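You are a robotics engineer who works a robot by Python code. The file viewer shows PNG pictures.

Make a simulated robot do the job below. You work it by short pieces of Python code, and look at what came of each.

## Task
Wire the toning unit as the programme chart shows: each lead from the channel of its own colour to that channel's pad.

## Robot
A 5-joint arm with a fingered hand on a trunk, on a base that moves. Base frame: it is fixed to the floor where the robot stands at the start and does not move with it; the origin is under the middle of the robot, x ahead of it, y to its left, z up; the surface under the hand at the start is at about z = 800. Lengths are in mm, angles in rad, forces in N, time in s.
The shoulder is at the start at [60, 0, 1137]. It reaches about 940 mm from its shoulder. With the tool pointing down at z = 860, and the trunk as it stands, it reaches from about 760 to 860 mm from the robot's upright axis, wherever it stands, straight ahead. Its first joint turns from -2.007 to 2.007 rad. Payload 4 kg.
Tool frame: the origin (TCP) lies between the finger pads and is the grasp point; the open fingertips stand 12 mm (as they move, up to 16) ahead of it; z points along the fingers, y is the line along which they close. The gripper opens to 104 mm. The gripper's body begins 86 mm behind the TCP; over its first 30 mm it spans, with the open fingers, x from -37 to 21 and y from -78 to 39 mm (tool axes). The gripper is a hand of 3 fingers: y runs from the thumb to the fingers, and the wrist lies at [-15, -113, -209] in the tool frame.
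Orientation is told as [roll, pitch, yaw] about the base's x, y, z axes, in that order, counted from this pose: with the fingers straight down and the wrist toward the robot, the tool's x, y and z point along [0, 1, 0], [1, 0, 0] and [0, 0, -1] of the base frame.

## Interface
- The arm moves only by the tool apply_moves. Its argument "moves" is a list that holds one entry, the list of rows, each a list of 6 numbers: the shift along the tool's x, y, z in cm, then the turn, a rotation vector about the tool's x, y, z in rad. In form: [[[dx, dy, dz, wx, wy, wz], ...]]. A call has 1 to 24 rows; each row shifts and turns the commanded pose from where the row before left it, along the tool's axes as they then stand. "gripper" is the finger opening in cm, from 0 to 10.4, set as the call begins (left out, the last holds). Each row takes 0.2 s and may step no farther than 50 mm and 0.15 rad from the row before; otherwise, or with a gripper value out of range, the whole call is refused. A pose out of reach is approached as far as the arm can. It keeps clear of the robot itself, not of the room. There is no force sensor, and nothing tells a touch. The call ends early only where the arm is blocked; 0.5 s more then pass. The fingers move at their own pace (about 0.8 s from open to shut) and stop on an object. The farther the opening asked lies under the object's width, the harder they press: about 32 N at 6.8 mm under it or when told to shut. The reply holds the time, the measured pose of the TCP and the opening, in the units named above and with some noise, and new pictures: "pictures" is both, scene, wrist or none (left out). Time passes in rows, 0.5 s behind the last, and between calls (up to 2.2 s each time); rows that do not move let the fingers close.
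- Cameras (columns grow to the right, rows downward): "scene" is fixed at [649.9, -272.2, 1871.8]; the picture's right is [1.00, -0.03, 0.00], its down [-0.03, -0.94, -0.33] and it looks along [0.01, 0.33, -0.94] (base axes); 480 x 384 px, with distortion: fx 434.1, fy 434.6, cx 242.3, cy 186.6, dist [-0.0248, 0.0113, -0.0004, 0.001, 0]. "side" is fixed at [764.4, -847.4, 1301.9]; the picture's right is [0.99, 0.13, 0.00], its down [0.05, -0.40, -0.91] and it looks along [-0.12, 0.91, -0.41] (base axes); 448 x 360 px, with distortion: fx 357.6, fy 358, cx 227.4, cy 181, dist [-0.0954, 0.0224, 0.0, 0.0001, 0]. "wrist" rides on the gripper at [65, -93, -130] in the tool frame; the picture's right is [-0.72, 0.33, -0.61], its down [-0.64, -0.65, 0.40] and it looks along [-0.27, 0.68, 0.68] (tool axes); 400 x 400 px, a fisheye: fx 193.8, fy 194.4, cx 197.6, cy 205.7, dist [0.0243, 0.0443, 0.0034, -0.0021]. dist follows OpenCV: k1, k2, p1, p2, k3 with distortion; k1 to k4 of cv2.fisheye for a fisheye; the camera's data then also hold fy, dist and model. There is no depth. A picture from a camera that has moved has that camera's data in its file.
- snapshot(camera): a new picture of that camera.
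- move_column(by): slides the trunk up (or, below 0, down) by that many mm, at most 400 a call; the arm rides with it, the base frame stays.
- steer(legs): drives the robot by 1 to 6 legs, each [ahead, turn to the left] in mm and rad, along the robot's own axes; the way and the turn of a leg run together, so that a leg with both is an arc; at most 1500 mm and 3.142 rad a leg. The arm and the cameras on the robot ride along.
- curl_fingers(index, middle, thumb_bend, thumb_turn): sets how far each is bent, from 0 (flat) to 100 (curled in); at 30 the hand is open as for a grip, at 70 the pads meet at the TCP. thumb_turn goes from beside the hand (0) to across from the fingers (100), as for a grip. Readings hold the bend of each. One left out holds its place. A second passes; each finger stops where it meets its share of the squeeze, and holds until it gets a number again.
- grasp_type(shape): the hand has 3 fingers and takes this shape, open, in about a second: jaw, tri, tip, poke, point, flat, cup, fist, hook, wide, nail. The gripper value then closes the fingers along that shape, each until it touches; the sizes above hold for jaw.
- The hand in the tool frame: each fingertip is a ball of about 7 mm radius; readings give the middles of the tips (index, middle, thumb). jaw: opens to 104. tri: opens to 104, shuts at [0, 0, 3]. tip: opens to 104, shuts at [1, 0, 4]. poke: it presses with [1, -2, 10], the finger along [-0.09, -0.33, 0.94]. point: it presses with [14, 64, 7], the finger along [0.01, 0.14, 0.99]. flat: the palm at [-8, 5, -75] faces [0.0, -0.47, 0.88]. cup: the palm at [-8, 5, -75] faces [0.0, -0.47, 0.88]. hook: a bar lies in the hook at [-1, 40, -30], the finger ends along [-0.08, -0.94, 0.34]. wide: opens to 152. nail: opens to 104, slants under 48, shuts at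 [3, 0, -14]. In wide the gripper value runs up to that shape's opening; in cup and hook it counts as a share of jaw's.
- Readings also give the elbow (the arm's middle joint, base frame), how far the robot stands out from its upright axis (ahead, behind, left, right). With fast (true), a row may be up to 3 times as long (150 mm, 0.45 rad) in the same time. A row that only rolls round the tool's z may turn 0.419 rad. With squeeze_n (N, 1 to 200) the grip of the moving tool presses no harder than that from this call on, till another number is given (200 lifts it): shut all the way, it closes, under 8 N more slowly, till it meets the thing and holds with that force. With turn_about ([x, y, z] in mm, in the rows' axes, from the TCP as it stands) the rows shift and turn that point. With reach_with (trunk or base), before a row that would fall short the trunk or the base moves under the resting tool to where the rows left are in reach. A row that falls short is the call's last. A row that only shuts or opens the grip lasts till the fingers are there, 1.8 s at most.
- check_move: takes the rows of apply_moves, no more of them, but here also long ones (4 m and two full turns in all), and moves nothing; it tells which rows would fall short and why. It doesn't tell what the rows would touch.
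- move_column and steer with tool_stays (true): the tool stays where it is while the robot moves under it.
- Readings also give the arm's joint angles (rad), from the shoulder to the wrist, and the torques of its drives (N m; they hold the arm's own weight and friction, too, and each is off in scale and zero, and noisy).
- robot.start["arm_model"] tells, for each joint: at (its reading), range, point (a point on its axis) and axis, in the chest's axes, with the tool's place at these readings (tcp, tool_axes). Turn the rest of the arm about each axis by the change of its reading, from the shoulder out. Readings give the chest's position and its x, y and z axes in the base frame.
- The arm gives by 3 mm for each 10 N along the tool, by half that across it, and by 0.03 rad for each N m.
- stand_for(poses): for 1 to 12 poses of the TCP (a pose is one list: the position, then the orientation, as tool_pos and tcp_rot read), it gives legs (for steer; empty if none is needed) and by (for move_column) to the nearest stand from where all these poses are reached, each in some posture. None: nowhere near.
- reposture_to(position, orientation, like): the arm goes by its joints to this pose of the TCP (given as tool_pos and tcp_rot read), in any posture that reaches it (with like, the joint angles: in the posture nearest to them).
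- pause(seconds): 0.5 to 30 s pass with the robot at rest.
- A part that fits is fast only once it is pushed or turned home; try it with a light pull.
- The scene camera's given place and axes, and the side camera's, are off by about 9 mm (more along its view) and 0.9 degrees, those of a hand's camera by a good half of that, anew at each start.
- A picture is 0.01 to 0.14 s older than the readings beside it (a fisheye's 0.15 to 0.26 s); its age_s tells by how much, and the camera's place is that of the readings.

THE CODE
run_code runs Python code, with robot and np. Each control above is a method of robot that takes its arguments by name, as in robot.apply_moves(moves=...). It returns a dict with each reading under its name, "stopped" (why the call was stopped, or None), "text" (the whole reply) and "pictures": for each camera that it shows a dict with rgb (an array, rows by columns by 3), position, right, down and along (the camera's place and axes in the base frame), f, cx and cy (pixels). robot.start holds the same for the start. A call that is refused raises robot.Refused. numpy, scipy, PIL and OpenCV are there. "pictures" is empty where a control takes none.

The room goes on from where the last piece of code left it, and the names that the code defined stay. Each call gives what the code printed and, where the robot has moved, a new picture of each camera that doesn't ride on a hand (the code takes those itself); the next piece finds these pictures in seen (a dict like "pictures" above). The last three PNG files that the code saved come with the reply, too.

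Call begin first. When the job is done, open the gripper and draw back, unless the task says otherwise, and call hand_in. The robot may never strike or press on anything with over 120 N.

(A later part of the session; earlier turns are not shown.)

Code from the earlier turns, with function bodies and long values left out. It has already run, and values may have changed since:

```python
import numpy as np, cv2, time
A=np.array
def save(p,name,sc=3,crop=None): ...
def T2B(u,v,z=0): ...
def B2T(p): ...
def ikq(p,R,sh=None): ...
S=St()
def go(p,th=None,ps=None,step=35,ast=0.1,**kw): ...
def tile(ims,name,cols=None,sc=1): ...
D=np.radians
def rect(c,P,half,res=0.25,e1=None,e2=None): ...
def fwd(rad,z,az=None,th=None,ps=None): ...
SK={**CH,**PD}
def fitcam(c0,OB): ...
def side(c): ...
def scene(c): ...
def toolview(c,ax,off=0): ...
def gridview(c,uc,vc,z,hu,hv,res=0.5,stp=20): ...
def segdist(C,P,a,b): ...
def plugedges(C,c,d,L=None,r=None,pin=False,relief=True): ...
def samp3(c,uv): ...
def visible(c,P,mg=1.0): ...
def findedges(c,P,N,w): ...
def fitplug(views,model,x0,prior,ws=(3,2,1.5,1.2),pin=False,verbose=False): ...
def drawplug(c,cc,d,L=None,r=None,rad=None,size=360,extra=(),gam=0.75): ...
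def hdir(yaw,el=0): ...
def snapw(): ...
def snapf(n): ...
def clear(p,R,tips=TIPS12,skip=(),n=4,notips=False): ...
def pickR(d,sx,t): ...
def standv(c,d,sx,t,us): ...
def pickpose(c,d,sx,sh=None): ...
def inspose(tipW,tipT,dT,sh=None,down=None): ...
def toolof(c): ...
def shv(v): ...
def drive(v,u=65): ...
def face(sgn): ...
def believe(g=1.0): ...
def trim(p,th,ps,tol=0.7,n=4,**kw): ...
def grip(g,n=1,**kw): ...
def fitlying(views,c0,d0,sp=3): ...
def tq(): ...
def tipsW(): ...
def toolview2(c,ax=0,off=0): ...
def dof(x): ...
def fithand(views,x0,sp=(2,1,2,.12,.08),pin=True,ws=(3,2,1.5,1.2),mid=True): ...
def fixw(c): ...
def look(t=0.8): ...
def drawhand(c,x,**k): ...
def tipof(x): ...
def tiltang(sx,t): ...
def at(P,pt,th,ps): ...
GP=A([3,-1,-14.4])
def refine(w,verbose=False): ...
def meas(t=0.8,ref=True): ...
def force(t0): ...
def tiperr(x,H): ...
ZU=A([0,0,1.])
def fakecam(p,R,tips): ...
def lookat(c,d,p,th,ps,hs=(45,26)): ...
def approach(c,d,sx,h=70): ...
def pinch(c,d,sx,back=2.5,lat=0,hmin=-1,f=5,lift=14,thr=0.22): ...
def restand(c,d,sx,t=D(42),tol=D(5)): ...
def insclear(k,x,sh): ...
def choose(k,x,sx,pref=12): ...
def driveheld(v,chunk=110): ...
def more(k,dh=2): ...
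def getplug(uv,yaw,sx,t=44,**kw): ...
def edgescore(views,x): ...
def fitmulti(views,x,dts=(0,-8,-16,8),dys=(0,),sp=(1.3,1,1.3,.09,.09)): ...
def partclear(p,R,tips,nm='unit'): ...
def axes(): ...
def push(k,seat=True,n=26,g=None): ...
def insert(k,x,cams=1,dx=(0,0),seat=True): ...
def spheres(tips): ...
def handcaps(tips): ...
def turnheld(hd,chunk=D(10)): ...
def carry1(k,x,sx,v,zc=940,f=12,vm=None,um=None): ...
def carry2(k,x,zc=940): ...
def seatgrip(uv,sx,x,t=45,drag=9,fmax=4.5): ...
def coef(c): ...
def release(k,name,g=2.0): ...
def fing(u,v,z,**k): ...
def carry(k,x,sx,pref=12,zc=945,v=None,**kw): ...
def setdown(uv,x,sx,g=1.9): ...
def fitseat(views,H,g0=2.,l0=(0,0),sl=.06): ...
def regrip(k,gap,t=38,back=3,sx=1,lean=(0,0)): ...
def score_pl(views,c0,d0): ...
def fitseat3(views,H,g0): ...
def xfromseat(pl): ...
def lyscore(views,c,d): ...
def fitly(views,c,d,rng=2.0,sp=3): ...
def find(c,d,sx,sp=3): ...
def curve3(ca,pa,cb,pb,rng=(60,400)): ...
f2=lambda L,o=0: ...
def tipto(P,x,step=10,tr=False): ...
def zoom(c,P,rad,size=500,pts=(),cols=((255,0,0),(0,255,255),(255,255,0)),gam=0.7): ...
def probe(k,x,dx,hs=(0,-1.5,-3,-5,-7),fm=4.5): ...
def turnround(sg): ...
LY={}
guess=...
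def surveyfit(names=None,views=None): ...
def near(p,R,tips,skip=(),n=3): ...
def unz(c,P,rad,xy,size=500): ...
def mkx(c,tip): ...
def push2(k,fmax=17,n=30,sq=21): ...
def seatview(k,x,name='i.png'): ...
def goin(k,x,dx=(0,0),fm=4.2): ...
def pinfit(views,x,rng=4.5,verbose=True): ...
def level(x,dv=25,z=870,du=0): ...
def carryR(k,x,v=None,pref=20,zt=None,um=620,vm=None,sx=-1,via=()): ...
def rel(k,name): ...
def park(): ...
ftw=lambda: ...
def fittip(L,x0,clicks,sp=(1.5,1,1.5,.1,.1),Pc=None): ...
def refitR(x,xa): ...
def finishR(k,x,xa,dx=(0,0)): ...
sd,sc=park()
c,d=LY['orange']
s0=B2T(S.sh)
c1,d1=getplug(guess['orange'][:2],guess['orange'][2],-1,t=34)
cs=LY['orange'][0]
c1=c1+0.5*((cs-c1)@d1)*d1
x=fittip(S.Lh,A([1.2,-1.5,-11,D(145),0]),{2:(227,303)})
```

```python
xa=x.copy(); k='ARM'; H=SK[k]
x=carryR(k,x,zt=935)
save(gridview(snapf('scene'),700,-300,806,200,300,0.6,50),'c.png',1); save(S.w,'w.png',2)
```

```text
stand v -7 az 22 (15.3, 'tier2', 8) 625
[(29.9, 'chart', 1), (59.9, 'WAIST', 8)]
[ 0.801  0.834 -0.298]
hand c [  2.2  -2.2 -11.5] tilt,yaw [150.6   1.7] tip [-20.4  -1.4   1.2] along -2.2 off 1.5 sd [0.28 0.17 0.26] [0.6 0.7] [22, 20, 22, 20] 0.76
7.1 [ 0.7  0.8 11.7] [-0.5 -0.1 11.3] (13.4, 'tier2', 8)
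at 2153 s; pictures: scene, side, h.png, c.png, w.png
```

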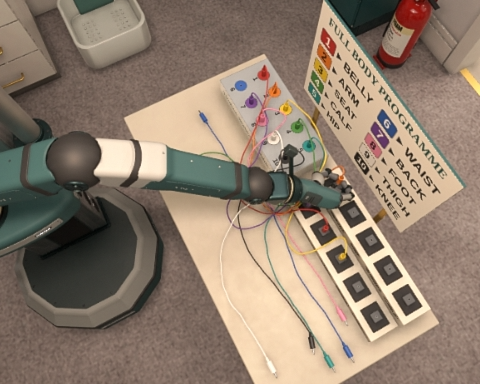

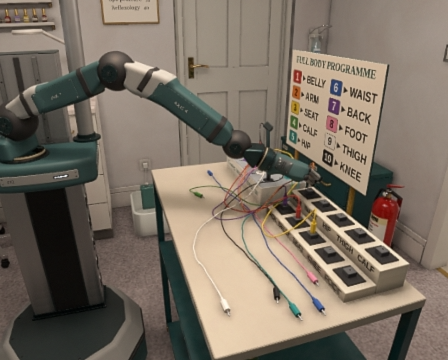

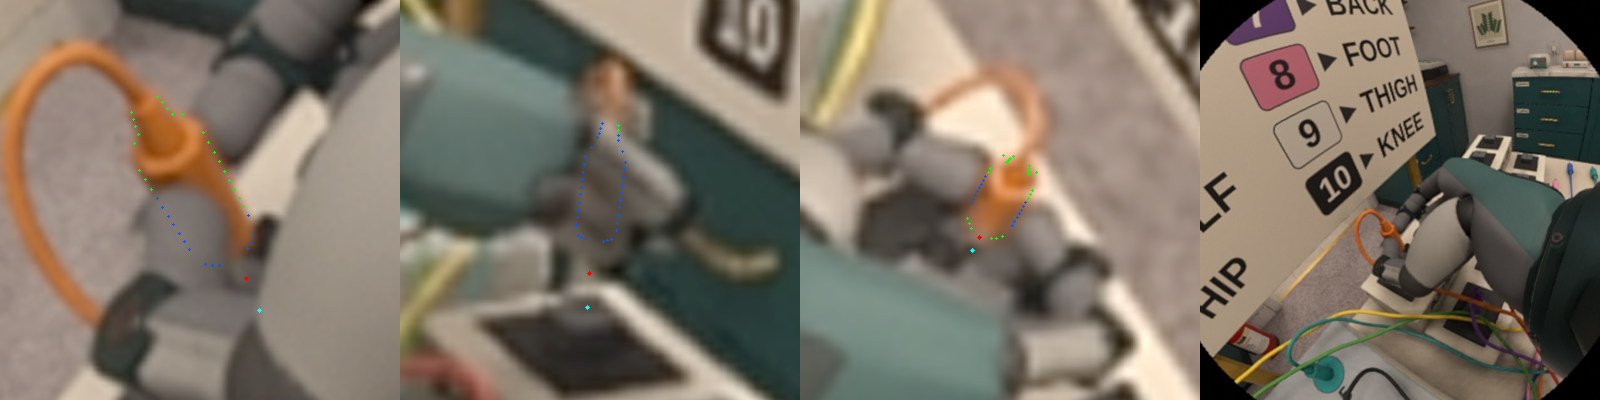

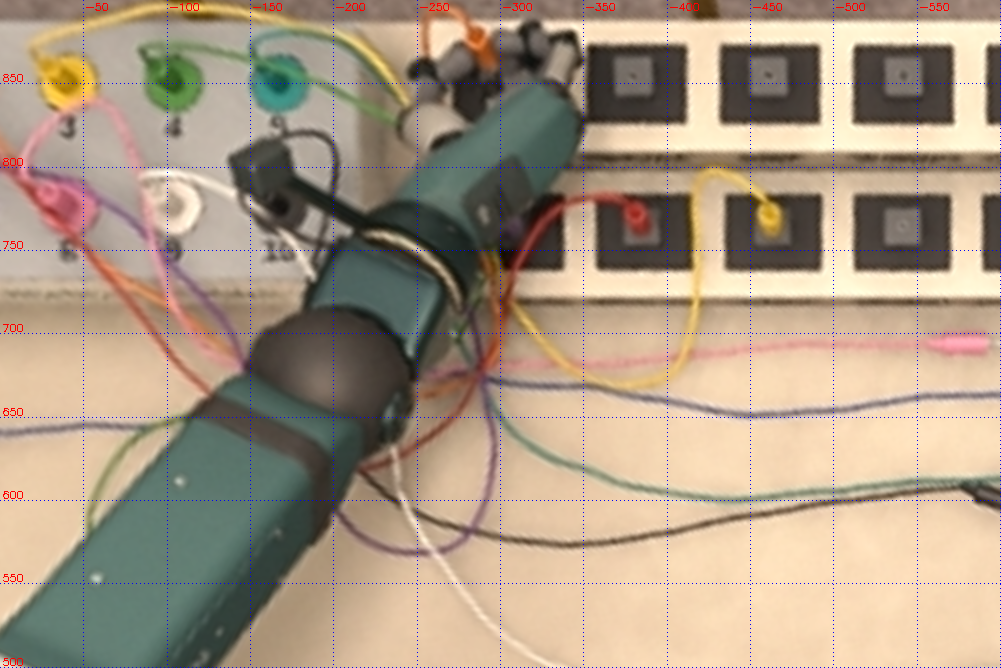

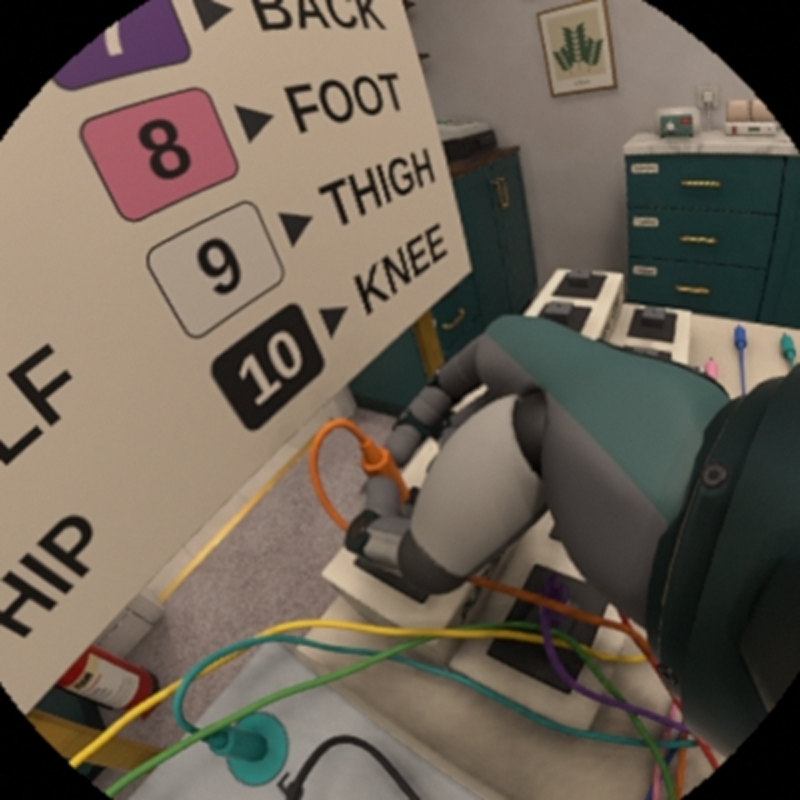

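```python
ok,x=finishR(k,x,xa); print(ok)
if ok: rel(k,'orange')
```

```text
hand c [  2.   -2.1 -11.4] tilt,yaw [153.    0.9] tip [-21.2  -1.8   0.4] along -2.4 off 1.5 sd [0.39 0.25 0.34] [0.8 0.7] [22] 0.66
[0.194 0.549 0.398]
hand c [  1.9  -2.1 -11.3] tilt,yaw [153.9   0.7] tip [-21.5  -1.8   0.1] along -2.5 off 1.6 sd [0.38 0.25 0.34] [0.9 0.7] [22] 0.6
hover [ 0.1 -0.8  3. ]
0 [-0.1  0.2 -1.3] 6.5 [-3.2 -0.3  1.8]
-1.5 [-0.4 -0.1 -1.3] 6.5 [-1.3  0.1  2.1]
-3 [-0.3  0.  -2.7] 6.1 [-3.5 -0.1  3.6]
-5 [-0.5  0.3 -3.2] 6.1 [-2.8 -0.2  4.6]
-7 [-0.9 -0.9 -5.9] 6.1 [-2.2  0.   3.3]
hand c [  2.4  -2.6 -11.7] tilt,yaw [154.    1.8] tip [-21.   -1.7  -0.3] along -1.2 off 1.4 sd [0.56 0.53 0.65] [2.8 2.8] [22] 0.63
[-1.   0.3 -5.8] 6.0 [-2.5  0.2  5.4]
[-0.7 -0.2 -7.2] 6.2 [-5.2 -0.4  8.9]
[-1.1 -0.1 -8.1] 6.2 [-5.8 -1.9 10.4]
[ -0.9   0.  -11.1] 6.5 [-6.  -0.4 10. ]
[ -1.6   0.6 -11.7] 6.4 [-4.  -0.2  9.4]
[ -0.8   0.7 -12.7] 6.5 [-5.  -1.7  9.3]
[ -1.8   0.3 -14.3] 6.4 [-4.9 -0.  11. ]
[ -1.7   0.4 -14.5] 6.5 [-4.1 -1.9 12.4]
[ -0.3   0.7 -14.8] 6.4 [-6.7 -2.7 15.8]
[ -0.6   0.6 -14.9] 6.4 [-8.  -1.  17.7]
HOME
  gap 0.6 (sd 0.6) lean [ 0.4 -0.1] [20, 11] 0.66
True
eased [ 1.8 -1.   0.4]
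open 20.0 [ 0.4  0.1 -0.1]
way out (8, 3)
  gap 0.7 (sd 1.1) lean [-0.1  2.4] [19, 0] 0.41
  gap 1.8 (sd 0.5) lean [-2.8 -1.2] [0, 36, 27] 0.75
at 2193 s; pictures: scene, side, i.png, r.png
```

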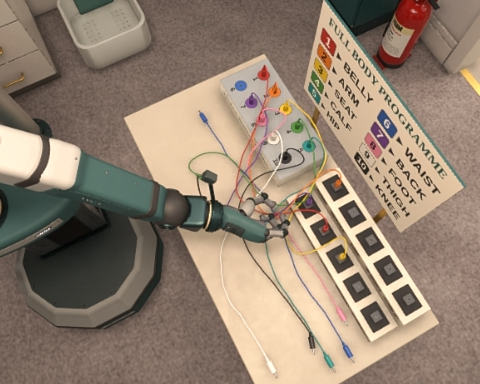

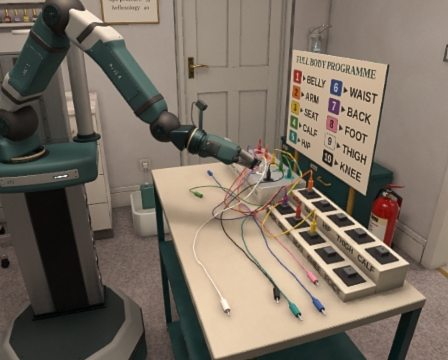

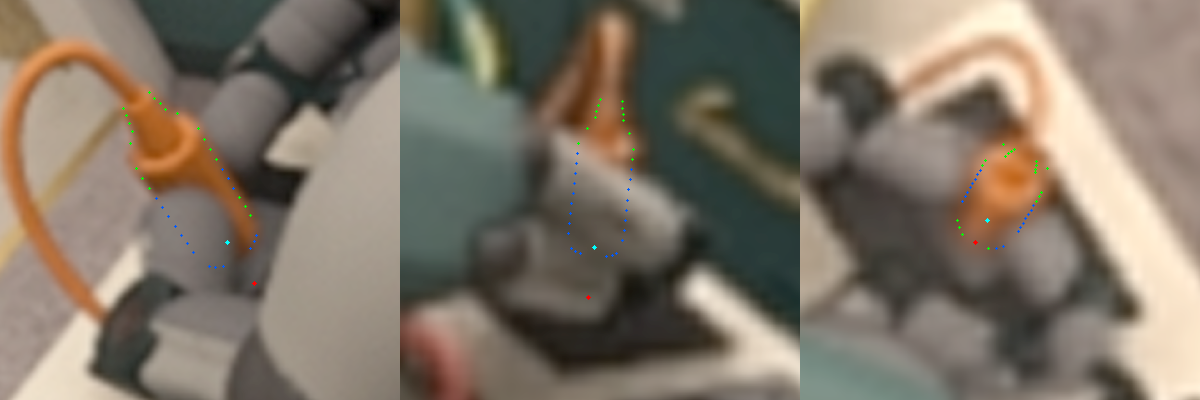

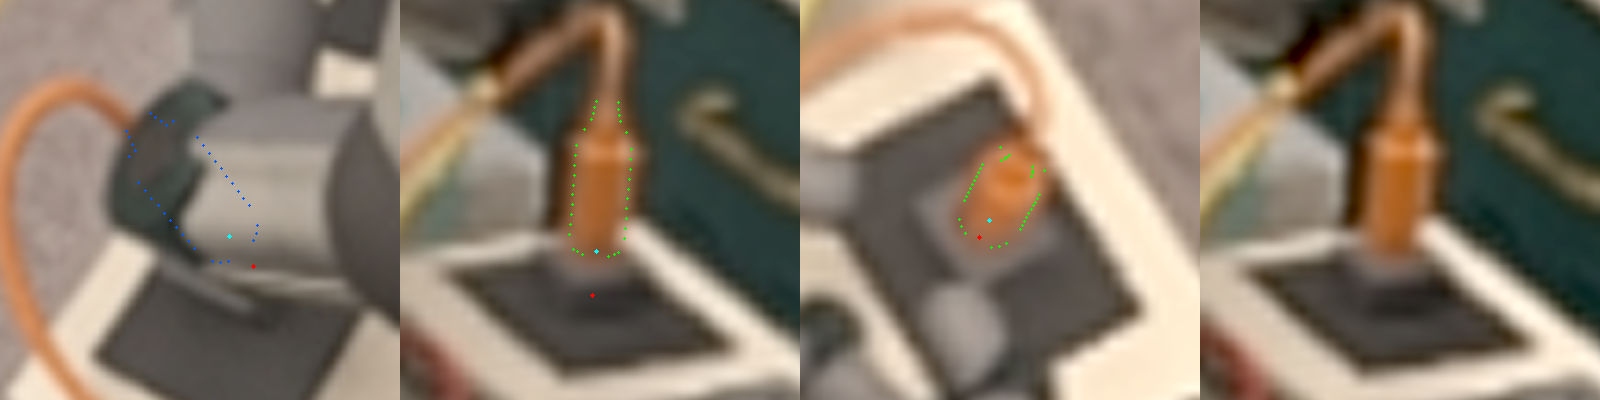

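```python
def pickR_(name,tmax=43,dmax=655,back=3,du=-40,dv=60,g=1.7):
    sd,sc=park(); surveyfit(views=[sd,sc]); save(gridview(sc,660,-420,806,240,300,0.6,50),'c.png',1)
    c,d=LY[name]; s0=B2T(S.sh)
    for t in range(tmax,0,-1):
        v=standv(c,d,-1,D(t),s0[0]); R=pickR(d,-1,D(t)); p=c-R@GP; q,Dd=ikq(p,R,T2B(s0[0],v,s0[2]))
        if Dd<dmax: break
    nr=near(p-back*d+1.2*ZU,R,A(S.r['fingertips']),skip=(name,)); print('tilt',t,'stand',round(v),nr)
    fwd(480,980,D(-10)); c1,d1=getplug(guess[name][:2],guess[name][2],-1,t=t)
    c1=c1+0.5*((c-c1)@d1)*d1; grip(g,2,squeeze_n=5)
    x=pinch(c1,d1,-1,back=back,lat=0,hmin=-2)
    if S.r['width']>6:
        del LY[name],guess[name]; tp=A(S.r['fingertips']); m=(tp[0]+tp[2])/2; tt=np.pi-pickpose(c1,d1,-1)[2]
        x=A([0,0,0,tt,0]); x[:3]=m+2.5*dof(x)+1.3*A([-np.sin(tt),0,np.cos(tt)])*-1; x=level(x,du=du,dv=dv)
    return x
x=pickR_('blue')
```

```text
pink lying [ 692.7 -578.8  806.1] -89.8 [0.18 0.31 0.24 0.02] [33, 35] 0.69 score 3276
blue lying [ 663.4 -653.3  805.4] -90.2 [0.15 0.21 0.22 0.01] [36, 36] 0.45 score 3710
teal lying [ 614.4 -651.1  805.4] -89.4 [0.14 0.21 0.22 0.01] [36, 36] 0.56 score 3831
black lying [ 600.6 -597.6  805.8] -109.7 [0.15 0.23 0.25 0.01] [33, 32] 0.57 score 3807
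white lying [ 492.9 -599.5  805.8] -90.0 [0.14 0.25 0.24 0.01] [35, 35] 0.78 score 3465
tilt 40 stand -122 [(-0.9, 'teal', 4), (22.6, 'black', 5), (26.1, 'pink', 2)]
lying [ 663.  -656.   805.9] -90.8 [0.25 0.46 0.24 0.01] [36, 36] 0.65 score 3230
tilt 38.8 clear [(-4.1, 'tier1', 2), (24.2, 'FOOT', 2)]
touch 0.0 [-0.2  1.2  3. ] [808.6 809.3] [-2.5 -8.1  4.7]
shut 8.8 [[4.2, 10.0, -14.0], [-9.1, -3.2, -56.0], [2.6, -12.7, -16.5]] [807.3 810.2]
lifted 8.7 [[4.2, 10.0, -14.0], [-9.1, -3.2, -56.0], [2.6, -12.7, -16.5]]
hand c [  0.4  -1.7 -10.1] tilt,yaw [141.8   0.7] tip [-20.   -1.4   6. ] along -5.5 off 2.3 sd [0.65 0.57 0.68] [2.7 3.8] [20] 0.54 score 636
hand c [  2.6  -1.9 -11.3] tilt,yaw [141.3   0.4] tip [-17.7  -1.7   4.9] along -2.3 off 1.4 sd [0.73 0.45 0.65] [1.3 1.6] [21] 0.66
6.6
at 2223 s; pictures: scene, side, f.png, p.png, h.png
```

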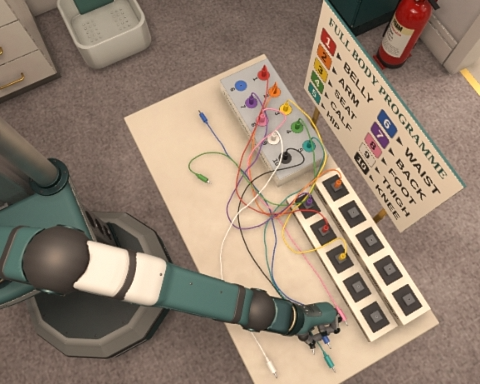

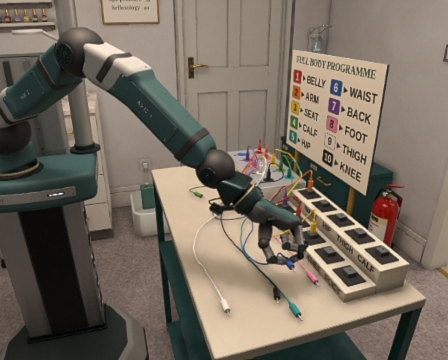

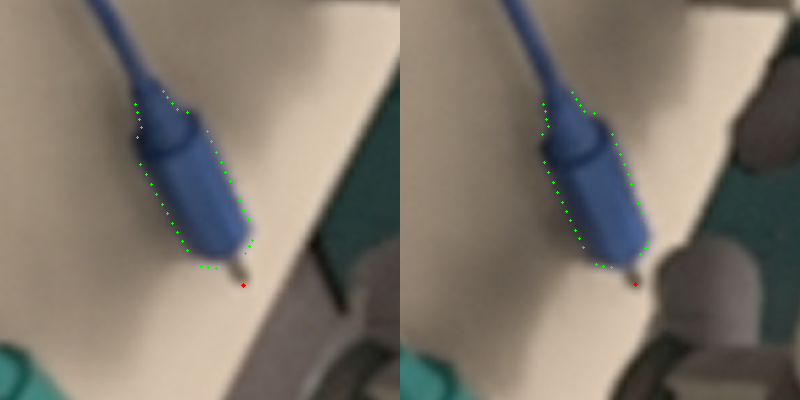

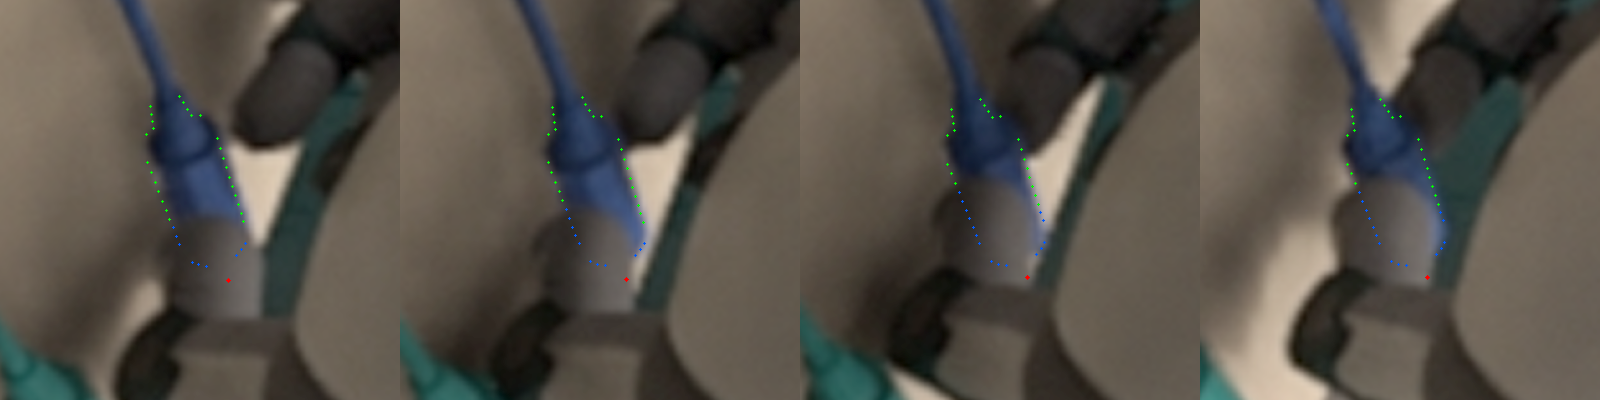

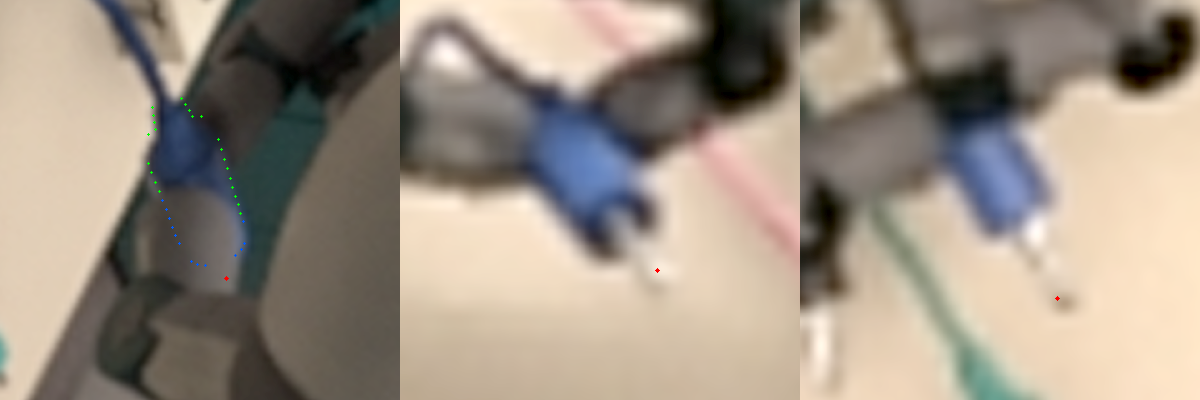

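```python
x=fittip(S.Lh,x,{1:(257,284),2:(265,302)})
scn=S.Lh[2]
for nm in ('WAIST','HIP','THIGH','CALF','KNEE','FOOT'):
    a=[]
    for c_ in (sc,scn):
        im,G=rect(c_,SK[nm],16,0.5); g_=im.astype(float).mean(2); w_=np.clip(g_-np.percentile(g_,15)-8,0,25); a.append(B2T((G*w_[...,None]).sum((0,1))/w_.sum()-SK[nm])[:2].round(2))
    print(nm,a)
```

```text
c [  1.7  -2.  -10.5] [140.    1.1] tip [-18.2  -1.5   6.2] along -3.5 off 1.5 655 0.73
WAIST [array([0.26, 0.49]), array([0.3 , 0.49])]
HIP [array([0.36, 0.49]), array([0.36, 0.48])]
THIGH [array([0.4 , 0.76]), array([0.38, 0.77])]
CALF [array([0.25, 1.04]), array([0.27, 1.05])]
KNEE [array([0.09, 0.75]), array([0.12, 0.78])]
FOOT [array([0.22, 1.22]), array([0.25, 1.28])]
at 2223 s; pictures: h.png
```

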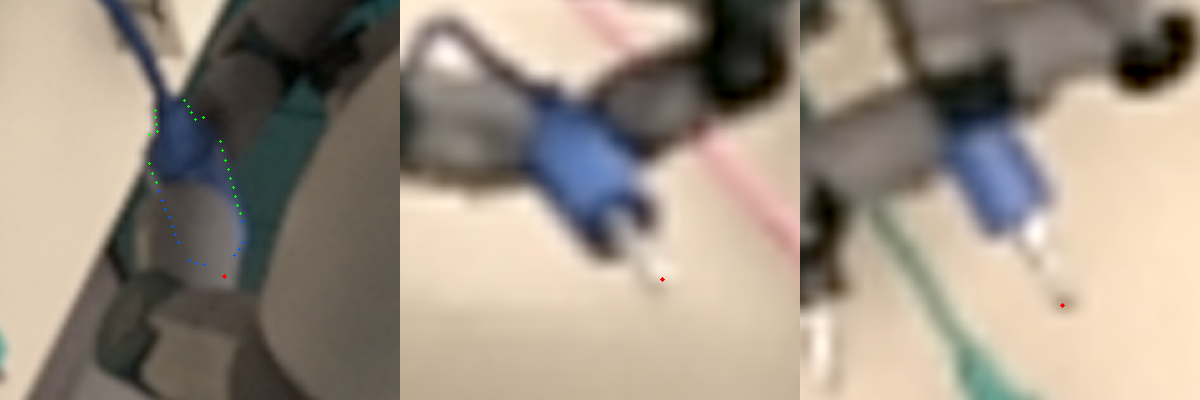

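```python
xa=x.copy(); k='WAIST'; H=SK[k]
x=carryR(k,x,zt=935); save(S.w,'w.png',2)
ok,x=finishR(k,x,xa); print(ok)
if ok: rel(k,'blue')
```

```text
stand v -125 az 19 (17.5, 'HIP', 8) 619
[(28.0, 'chart', 1), (28.9, 'post2', 1)]
[ 0.475 -0.028  0.463]
hand c [  2.   -2.9 -10. ] tilt,yaw [142.2   1.8] tip [-18.5  -2.1   5.9] along -4.2 off 2.1 sd [0.3  0.23 0.33] [0.7 0.8] [20, 15, 21, 16] 0.73
6.2 [ 0.5  0.1 12.4] [-0.1  0.4 12.4] (16.1, 'HIP', 8)
hand c [ 1.8 -2.  -9.4] tilt,yaw [142.3   1.2] tip [-18.8  -1.5   6.5] along -3.3 off 2.5 sd [0.43 0.25 0.39] [0.8 0.7] [20] 0.56
[-0.728  0.414  0.518]
hand c [ 1.4 -1.9 -9.1] tilt,yaw [142.9   1.2] tip [-19.3  -1.4   6.5] along -3.7 off 2.5 sd [0.44 0.25 0.39] [0.9 0.7] [21] 0.6
hover [ 0.8 -0.3  2.2]
0 [1.1 0.3 0.1] 6.0 [ 0.8 -0.2  1.6]
-1.5 [ 0.2  0.8 -1.3] 6.0 [ 0.1 -0.8  3.4]
-3 [-0.5  0.6 -2.4] 6.1 [-0.4 -1.2  4.6]
MISSED
False
at 2259 s; pictures: scene, side, h.png, w.png, i.png
```

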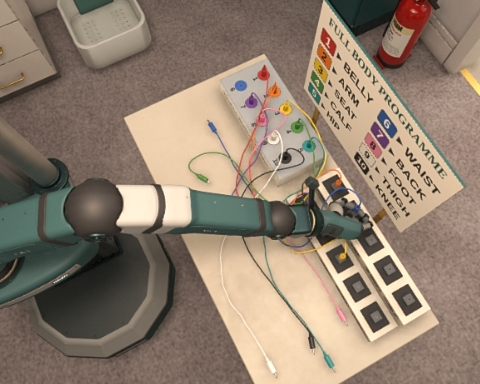

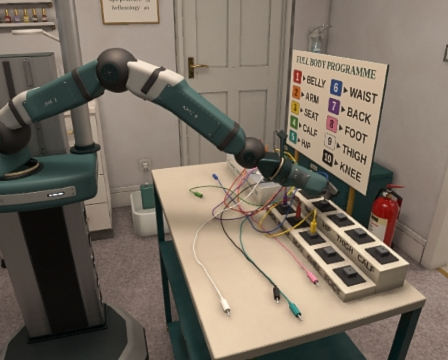

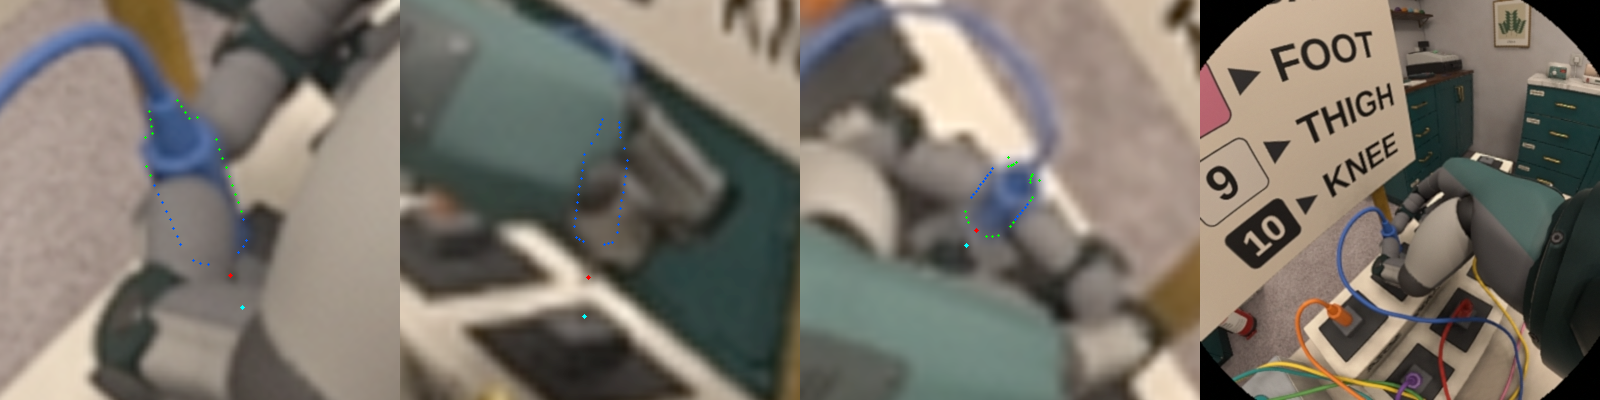

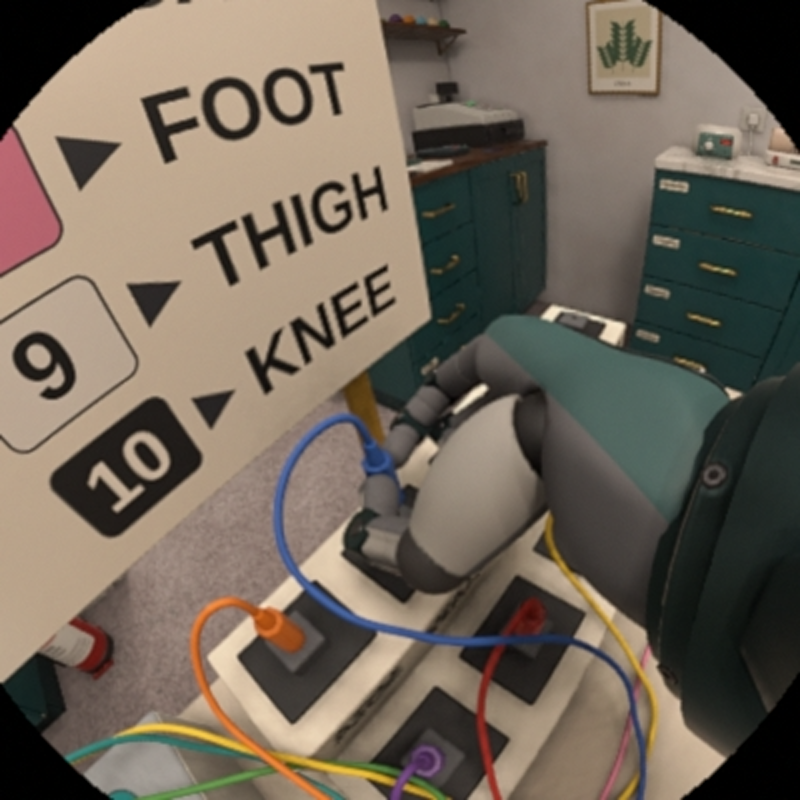

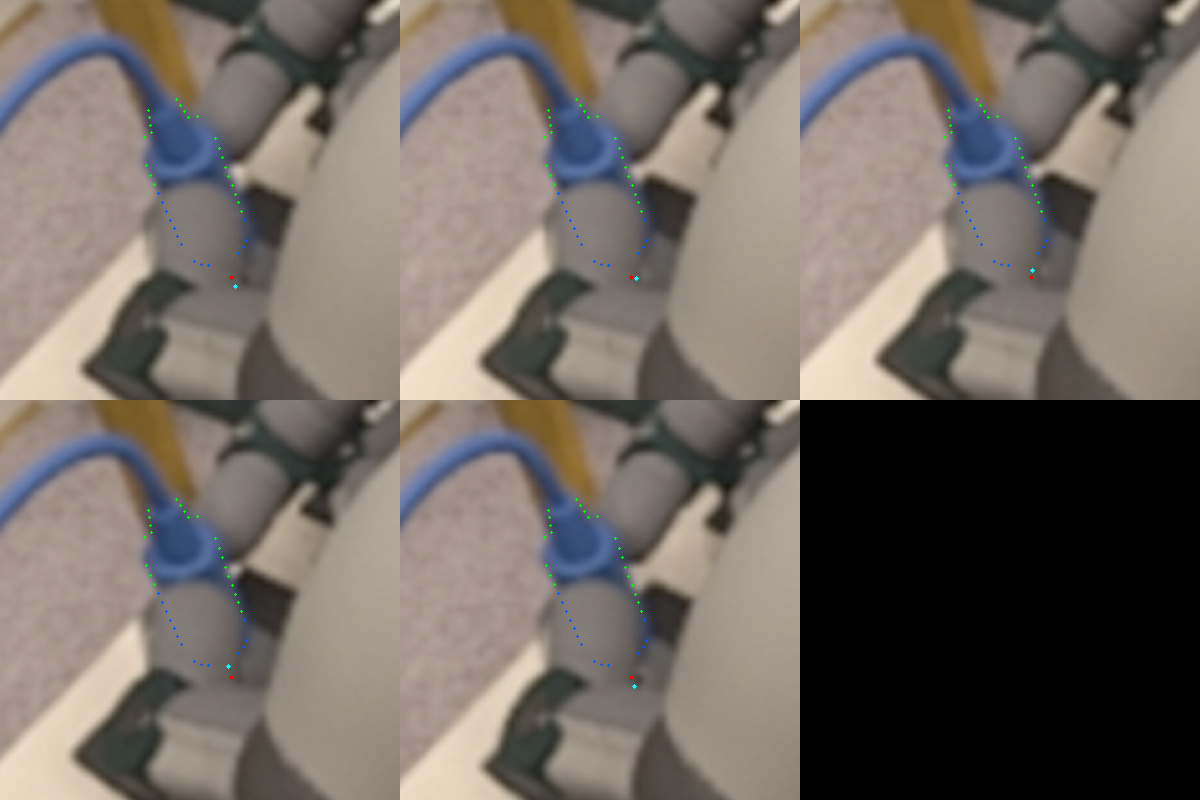

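```python
def probe(k,x,dx,hs=(0,-1.5,-3,-5,-7),fm=6.3):
    H=SK[k]; Ht=H+T2B(*dx)
    p,R,th,ps=inspose(Ht+3*ZU,tipof(x),dof(x)); trim(p,th,ps,step=4,tol=0.5,n=5); print('hover',tiperr(x,H))
    t0=tq(); W_=[S.w]; S.t0=t0; S.ins=(p,th,ps); S.x=x; S.W_=W_
    for h in hs:
        go(p+(h-3)*ZU,th,ps,step=1.5); meas(.5); e=tiperr(x,H); F=force(t0); print(h,e,S.r['width'],F); W_.append(S.w)
        if F[2]>fm and e[2]>-4.2:
            go(p+1*ZU,th,ps,step=2); meas(); W_.append(S.w); print('MISSED'); return False
    return True
def goin(k,x,dx=(0,0),fm=6.3):
    H=SK[k]; ok=probe(k,x,dx,fm=fm)
    if ok:
        x2=fithand([S.w],x,sp=(1.5,1.5,1.5,.1,.06)); 
        if np.linalg.norm(x2[:3]-x[:3])>2.5 or abs(x2[3]-x[3])>D(9) or S.r['width']<4.8: print('SHIFTED'); ok=False
    if not ok:
        tile([drawhand(w,x,extra=[H],size=400) for w in S.W_],'i.png',3); return False
    ok=push2(k); seatview(k,x); return ok
x=refitR(x,xa); ok=goin(k,x,(-0.4,0)); print(ok)
if ok: rel(k,'blue')
```

```text
hand c [ 1.  -1.9 -9.1] tilt,yaw [144.4   1.3] tip [-20.1  -1.3   6.1] along -4.1 off 2.4 sd [0.43 0.25 0.39] [0.9 0.7] [19] 0.64
hover [-1.8 -0.3  2.7]
0 [-3.1 -0.4  1.5] 6.0 [-1.9  0.9  3.9]
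-1.5 [-2.8 -0.5  1.3] 6.7 [-2.8  0.5  5.7]
-3 [-1.  -0.4  1.3] 6.8 [-2.3 -0.1  7.1]
MISSED
False
at 2271 s; pictures: scene, side, i.png
```

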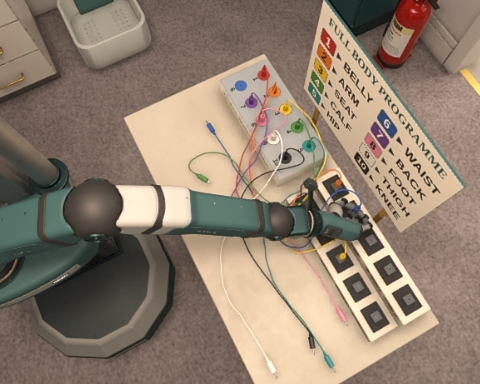

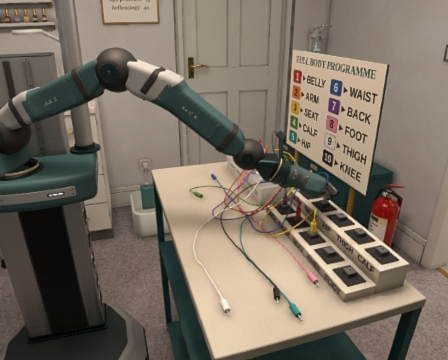

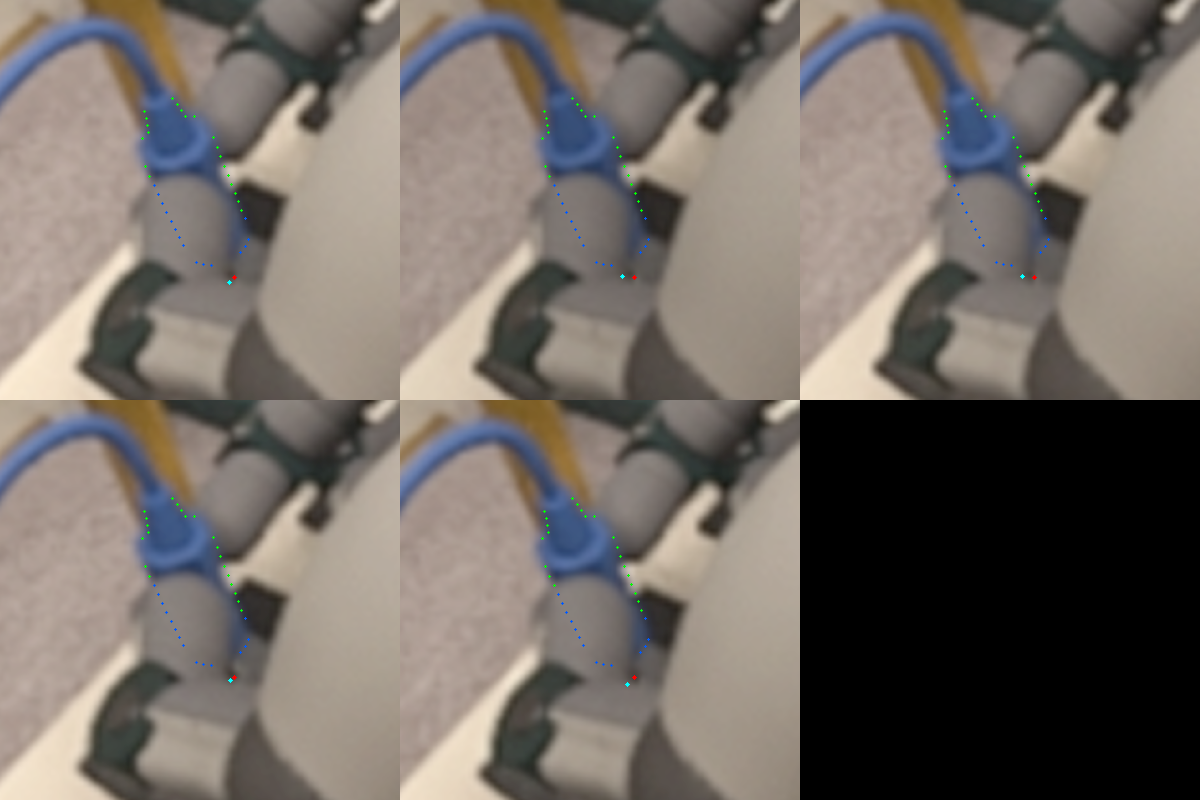

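```python
go(S.cp+6*ZU,step=3); La=look(.6); believe(.7)
x=refitR(x,xa); x[:3]+=1.2*dof(x); print(S.r['width'],tiperr(x,H))
def probe(k,x,dx,hs=(0,-1.5,-3,-5,-7),fm=6.3):
    H=SK[k]; Ht=H+T2B(*dx)
    p,R,th,ps=inspose(Ht+3.5*ZU,tipof(x),dof(x))
    for i in range(3):
        e=trim(p,th,ps,step=4,tol=0.6,n=4)
        if np.hypot(*e[:2])<0.8: break
    print('hover',tiperr(x,H))
    t0=tq(); W_=[S.w]; S.t0=t0; S.ins=(p,th,ps); S.x=x
    go(p-2*ZU,th,ps,step=1.5); meas(.5); e=tiperr(x,Ht); off=np.zeros(3)
    if np.hypot(*e[:2])>1.0 and e[2]>0.5: off=-0.7*T2B(e[0],e[1]); go(p-2*ZU+off,th,ps); meas(.5); print('nudged',e,tiperr(x,H))
    S.W_=W_
    for h in hs:
        go(p+off+(h-3.5)*ZU,th,ps,step=1.5); meas(.5); e=tiperr(x,H); F=force(t0); print(h,e,S.r['width'],F); W_.append(S.w)
        if F[2]>fm and e[2]>-4.2:
            go(p+1*ZU,th,ps,step=2); meas(); W_.append(S.w); print('MISSED'); return False
    return True
ok=goin(k,x,(0.2,0.4)); print(ok)
if ok: rel(k,'blue')
```

```text
hand c [ 0.4 -2.1 -9.4] tilt,yaw [147.    1.4] tip [-21.4  -1.5   4.8] along -4.2 off 3.9 sd [0.42 0.25 0.37] [0.9 0.7] [20] 0.7
6.7 [-4.  -0.1  8.2]
hover [ 0.6 -0.   2.7]
nudged [-1.2 -0.1  1.1] [ 0.5 -0.6  0.4]
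0 [0.8 0.6 0.3] 6.2 [ 1.1 -0.   1.6]
-1.5 [0.3 1.3 0.3] 6.4 [-1.1 -0.5  5.1]
-3 [0.5 1.2 0.3] 6.4 [-2.1 -0.3  5.4]
-5 [-0.5  0.2 -1.5] 6.5 [-2.4 -0.1  7.9]
MISSED
False
at 2286 s; pictures: scene, side, i.png
```

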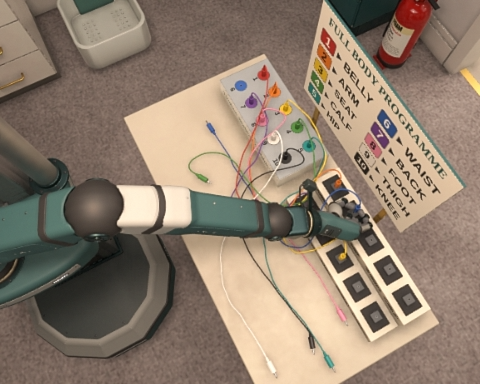

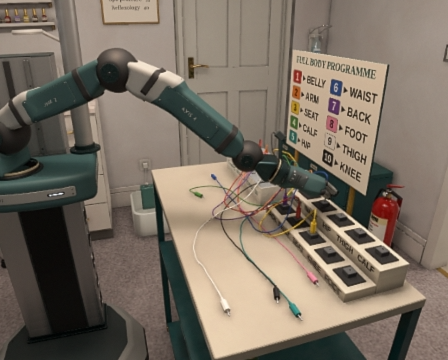

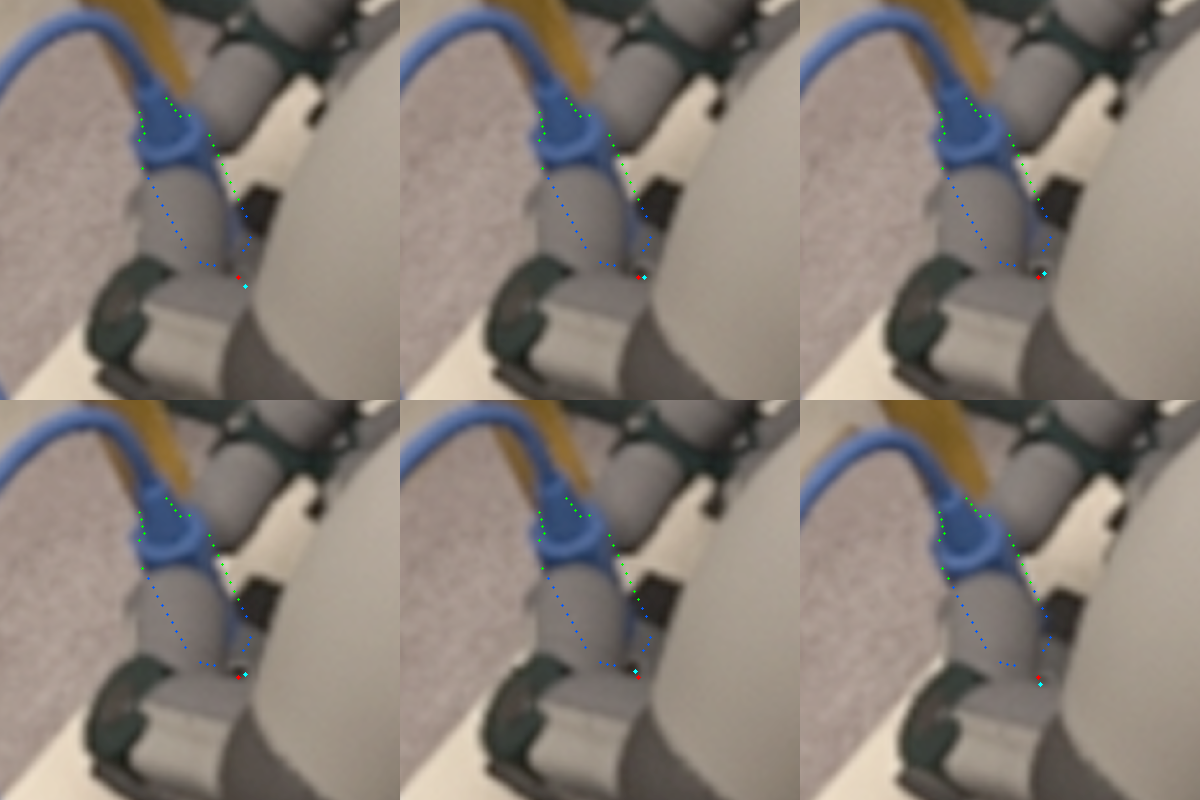

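```python
grip(0,1,squeeze_n=9); go(S.cp+45*ZU,step=8); meas(.5); w_a=S.w; print(S.r['width'],S.r['fingertips'])
c=B2T(S.cp); go(T2B(760,c[1]-10,965),step=12); go(T2B(640,-440,950),step=15)
th2,ps2=tiltang(-1,D(42)); go(at(T2B(555,-470,875),GP,th2,ps2),th2,ps2,step=12,ast=0.06)
x=level(x,dv=0,z=S.cp[2])
```

```text
6.4 [[3.2, 8.8, -13.7], [-8.6, -2.2, -58.6], [2.2, -12.9, -15.0]]
hand c [ 0.9 -2.3 -7.9] tilt,yaw [150.4   1.6] tip [-21.7  -1.6   4.9] along -4.3 off 4.2 sd [0.49 0.41 0.52] [1.6 1.6] [22] 0.58
4.8
at 2302 s; pictures: scene, side, h.png
```

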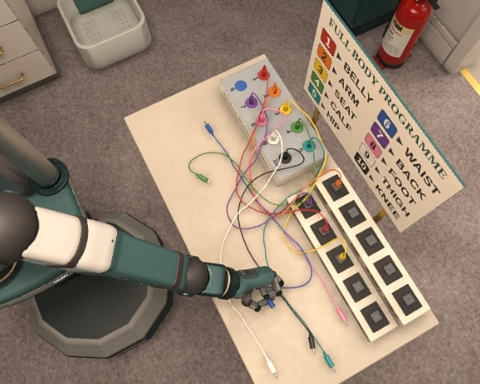

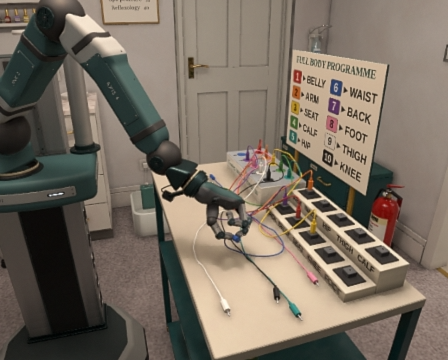

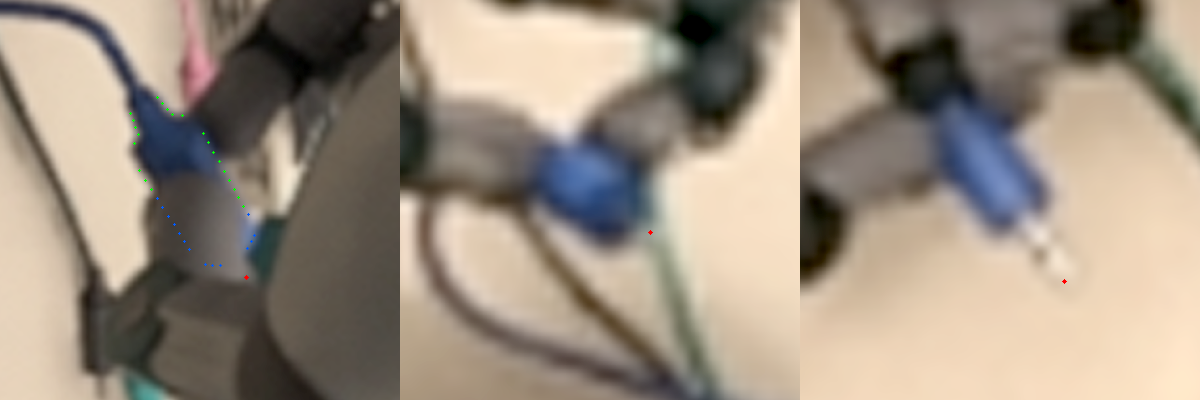

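```python
grip(0,1,squeeze_n=7)
th2,ps2=tiltang(-1,D(33)); go(at(T2B(538,-450,830),GP,th2,ps2),th2,ps2,step=10,ast=0.06); go(at(T2B(535,-490,818),GP,th2,ps2),th2,ps2,step=8)
c,d=setdown((535,-500),x,-1); La=look(.5); t=B2T(c); dd=B2T(d); guess['blue']=(t[0],t[1],np.degrees(np.arctan2(dd[1],dd[0]))); print(guess['blue'])
go(S.cp+100*ZU,step=20); sd,sc=park(); surveyfit(['blue'],[sd,sc]); save(gridview(sc,660,-270,806,240,440,0.8,50),'c.png',1)
tile([drawplug(c_,*LY['blue'],size=400,rad=20) for c_ in (sd,sc)],'h.png')
```

```text
(np.float64(535.2520263372811), np.float64(-500.14938638909575), np.float64(-89.87434411788357))
blue lying [ 535.1 -499.2  806.1] -85.2 [0.14 0.29 0.25 0.01] [30, 36] 0.61 score 3819
at 2324 s; pictures: scene, side, c.png, h.png
```

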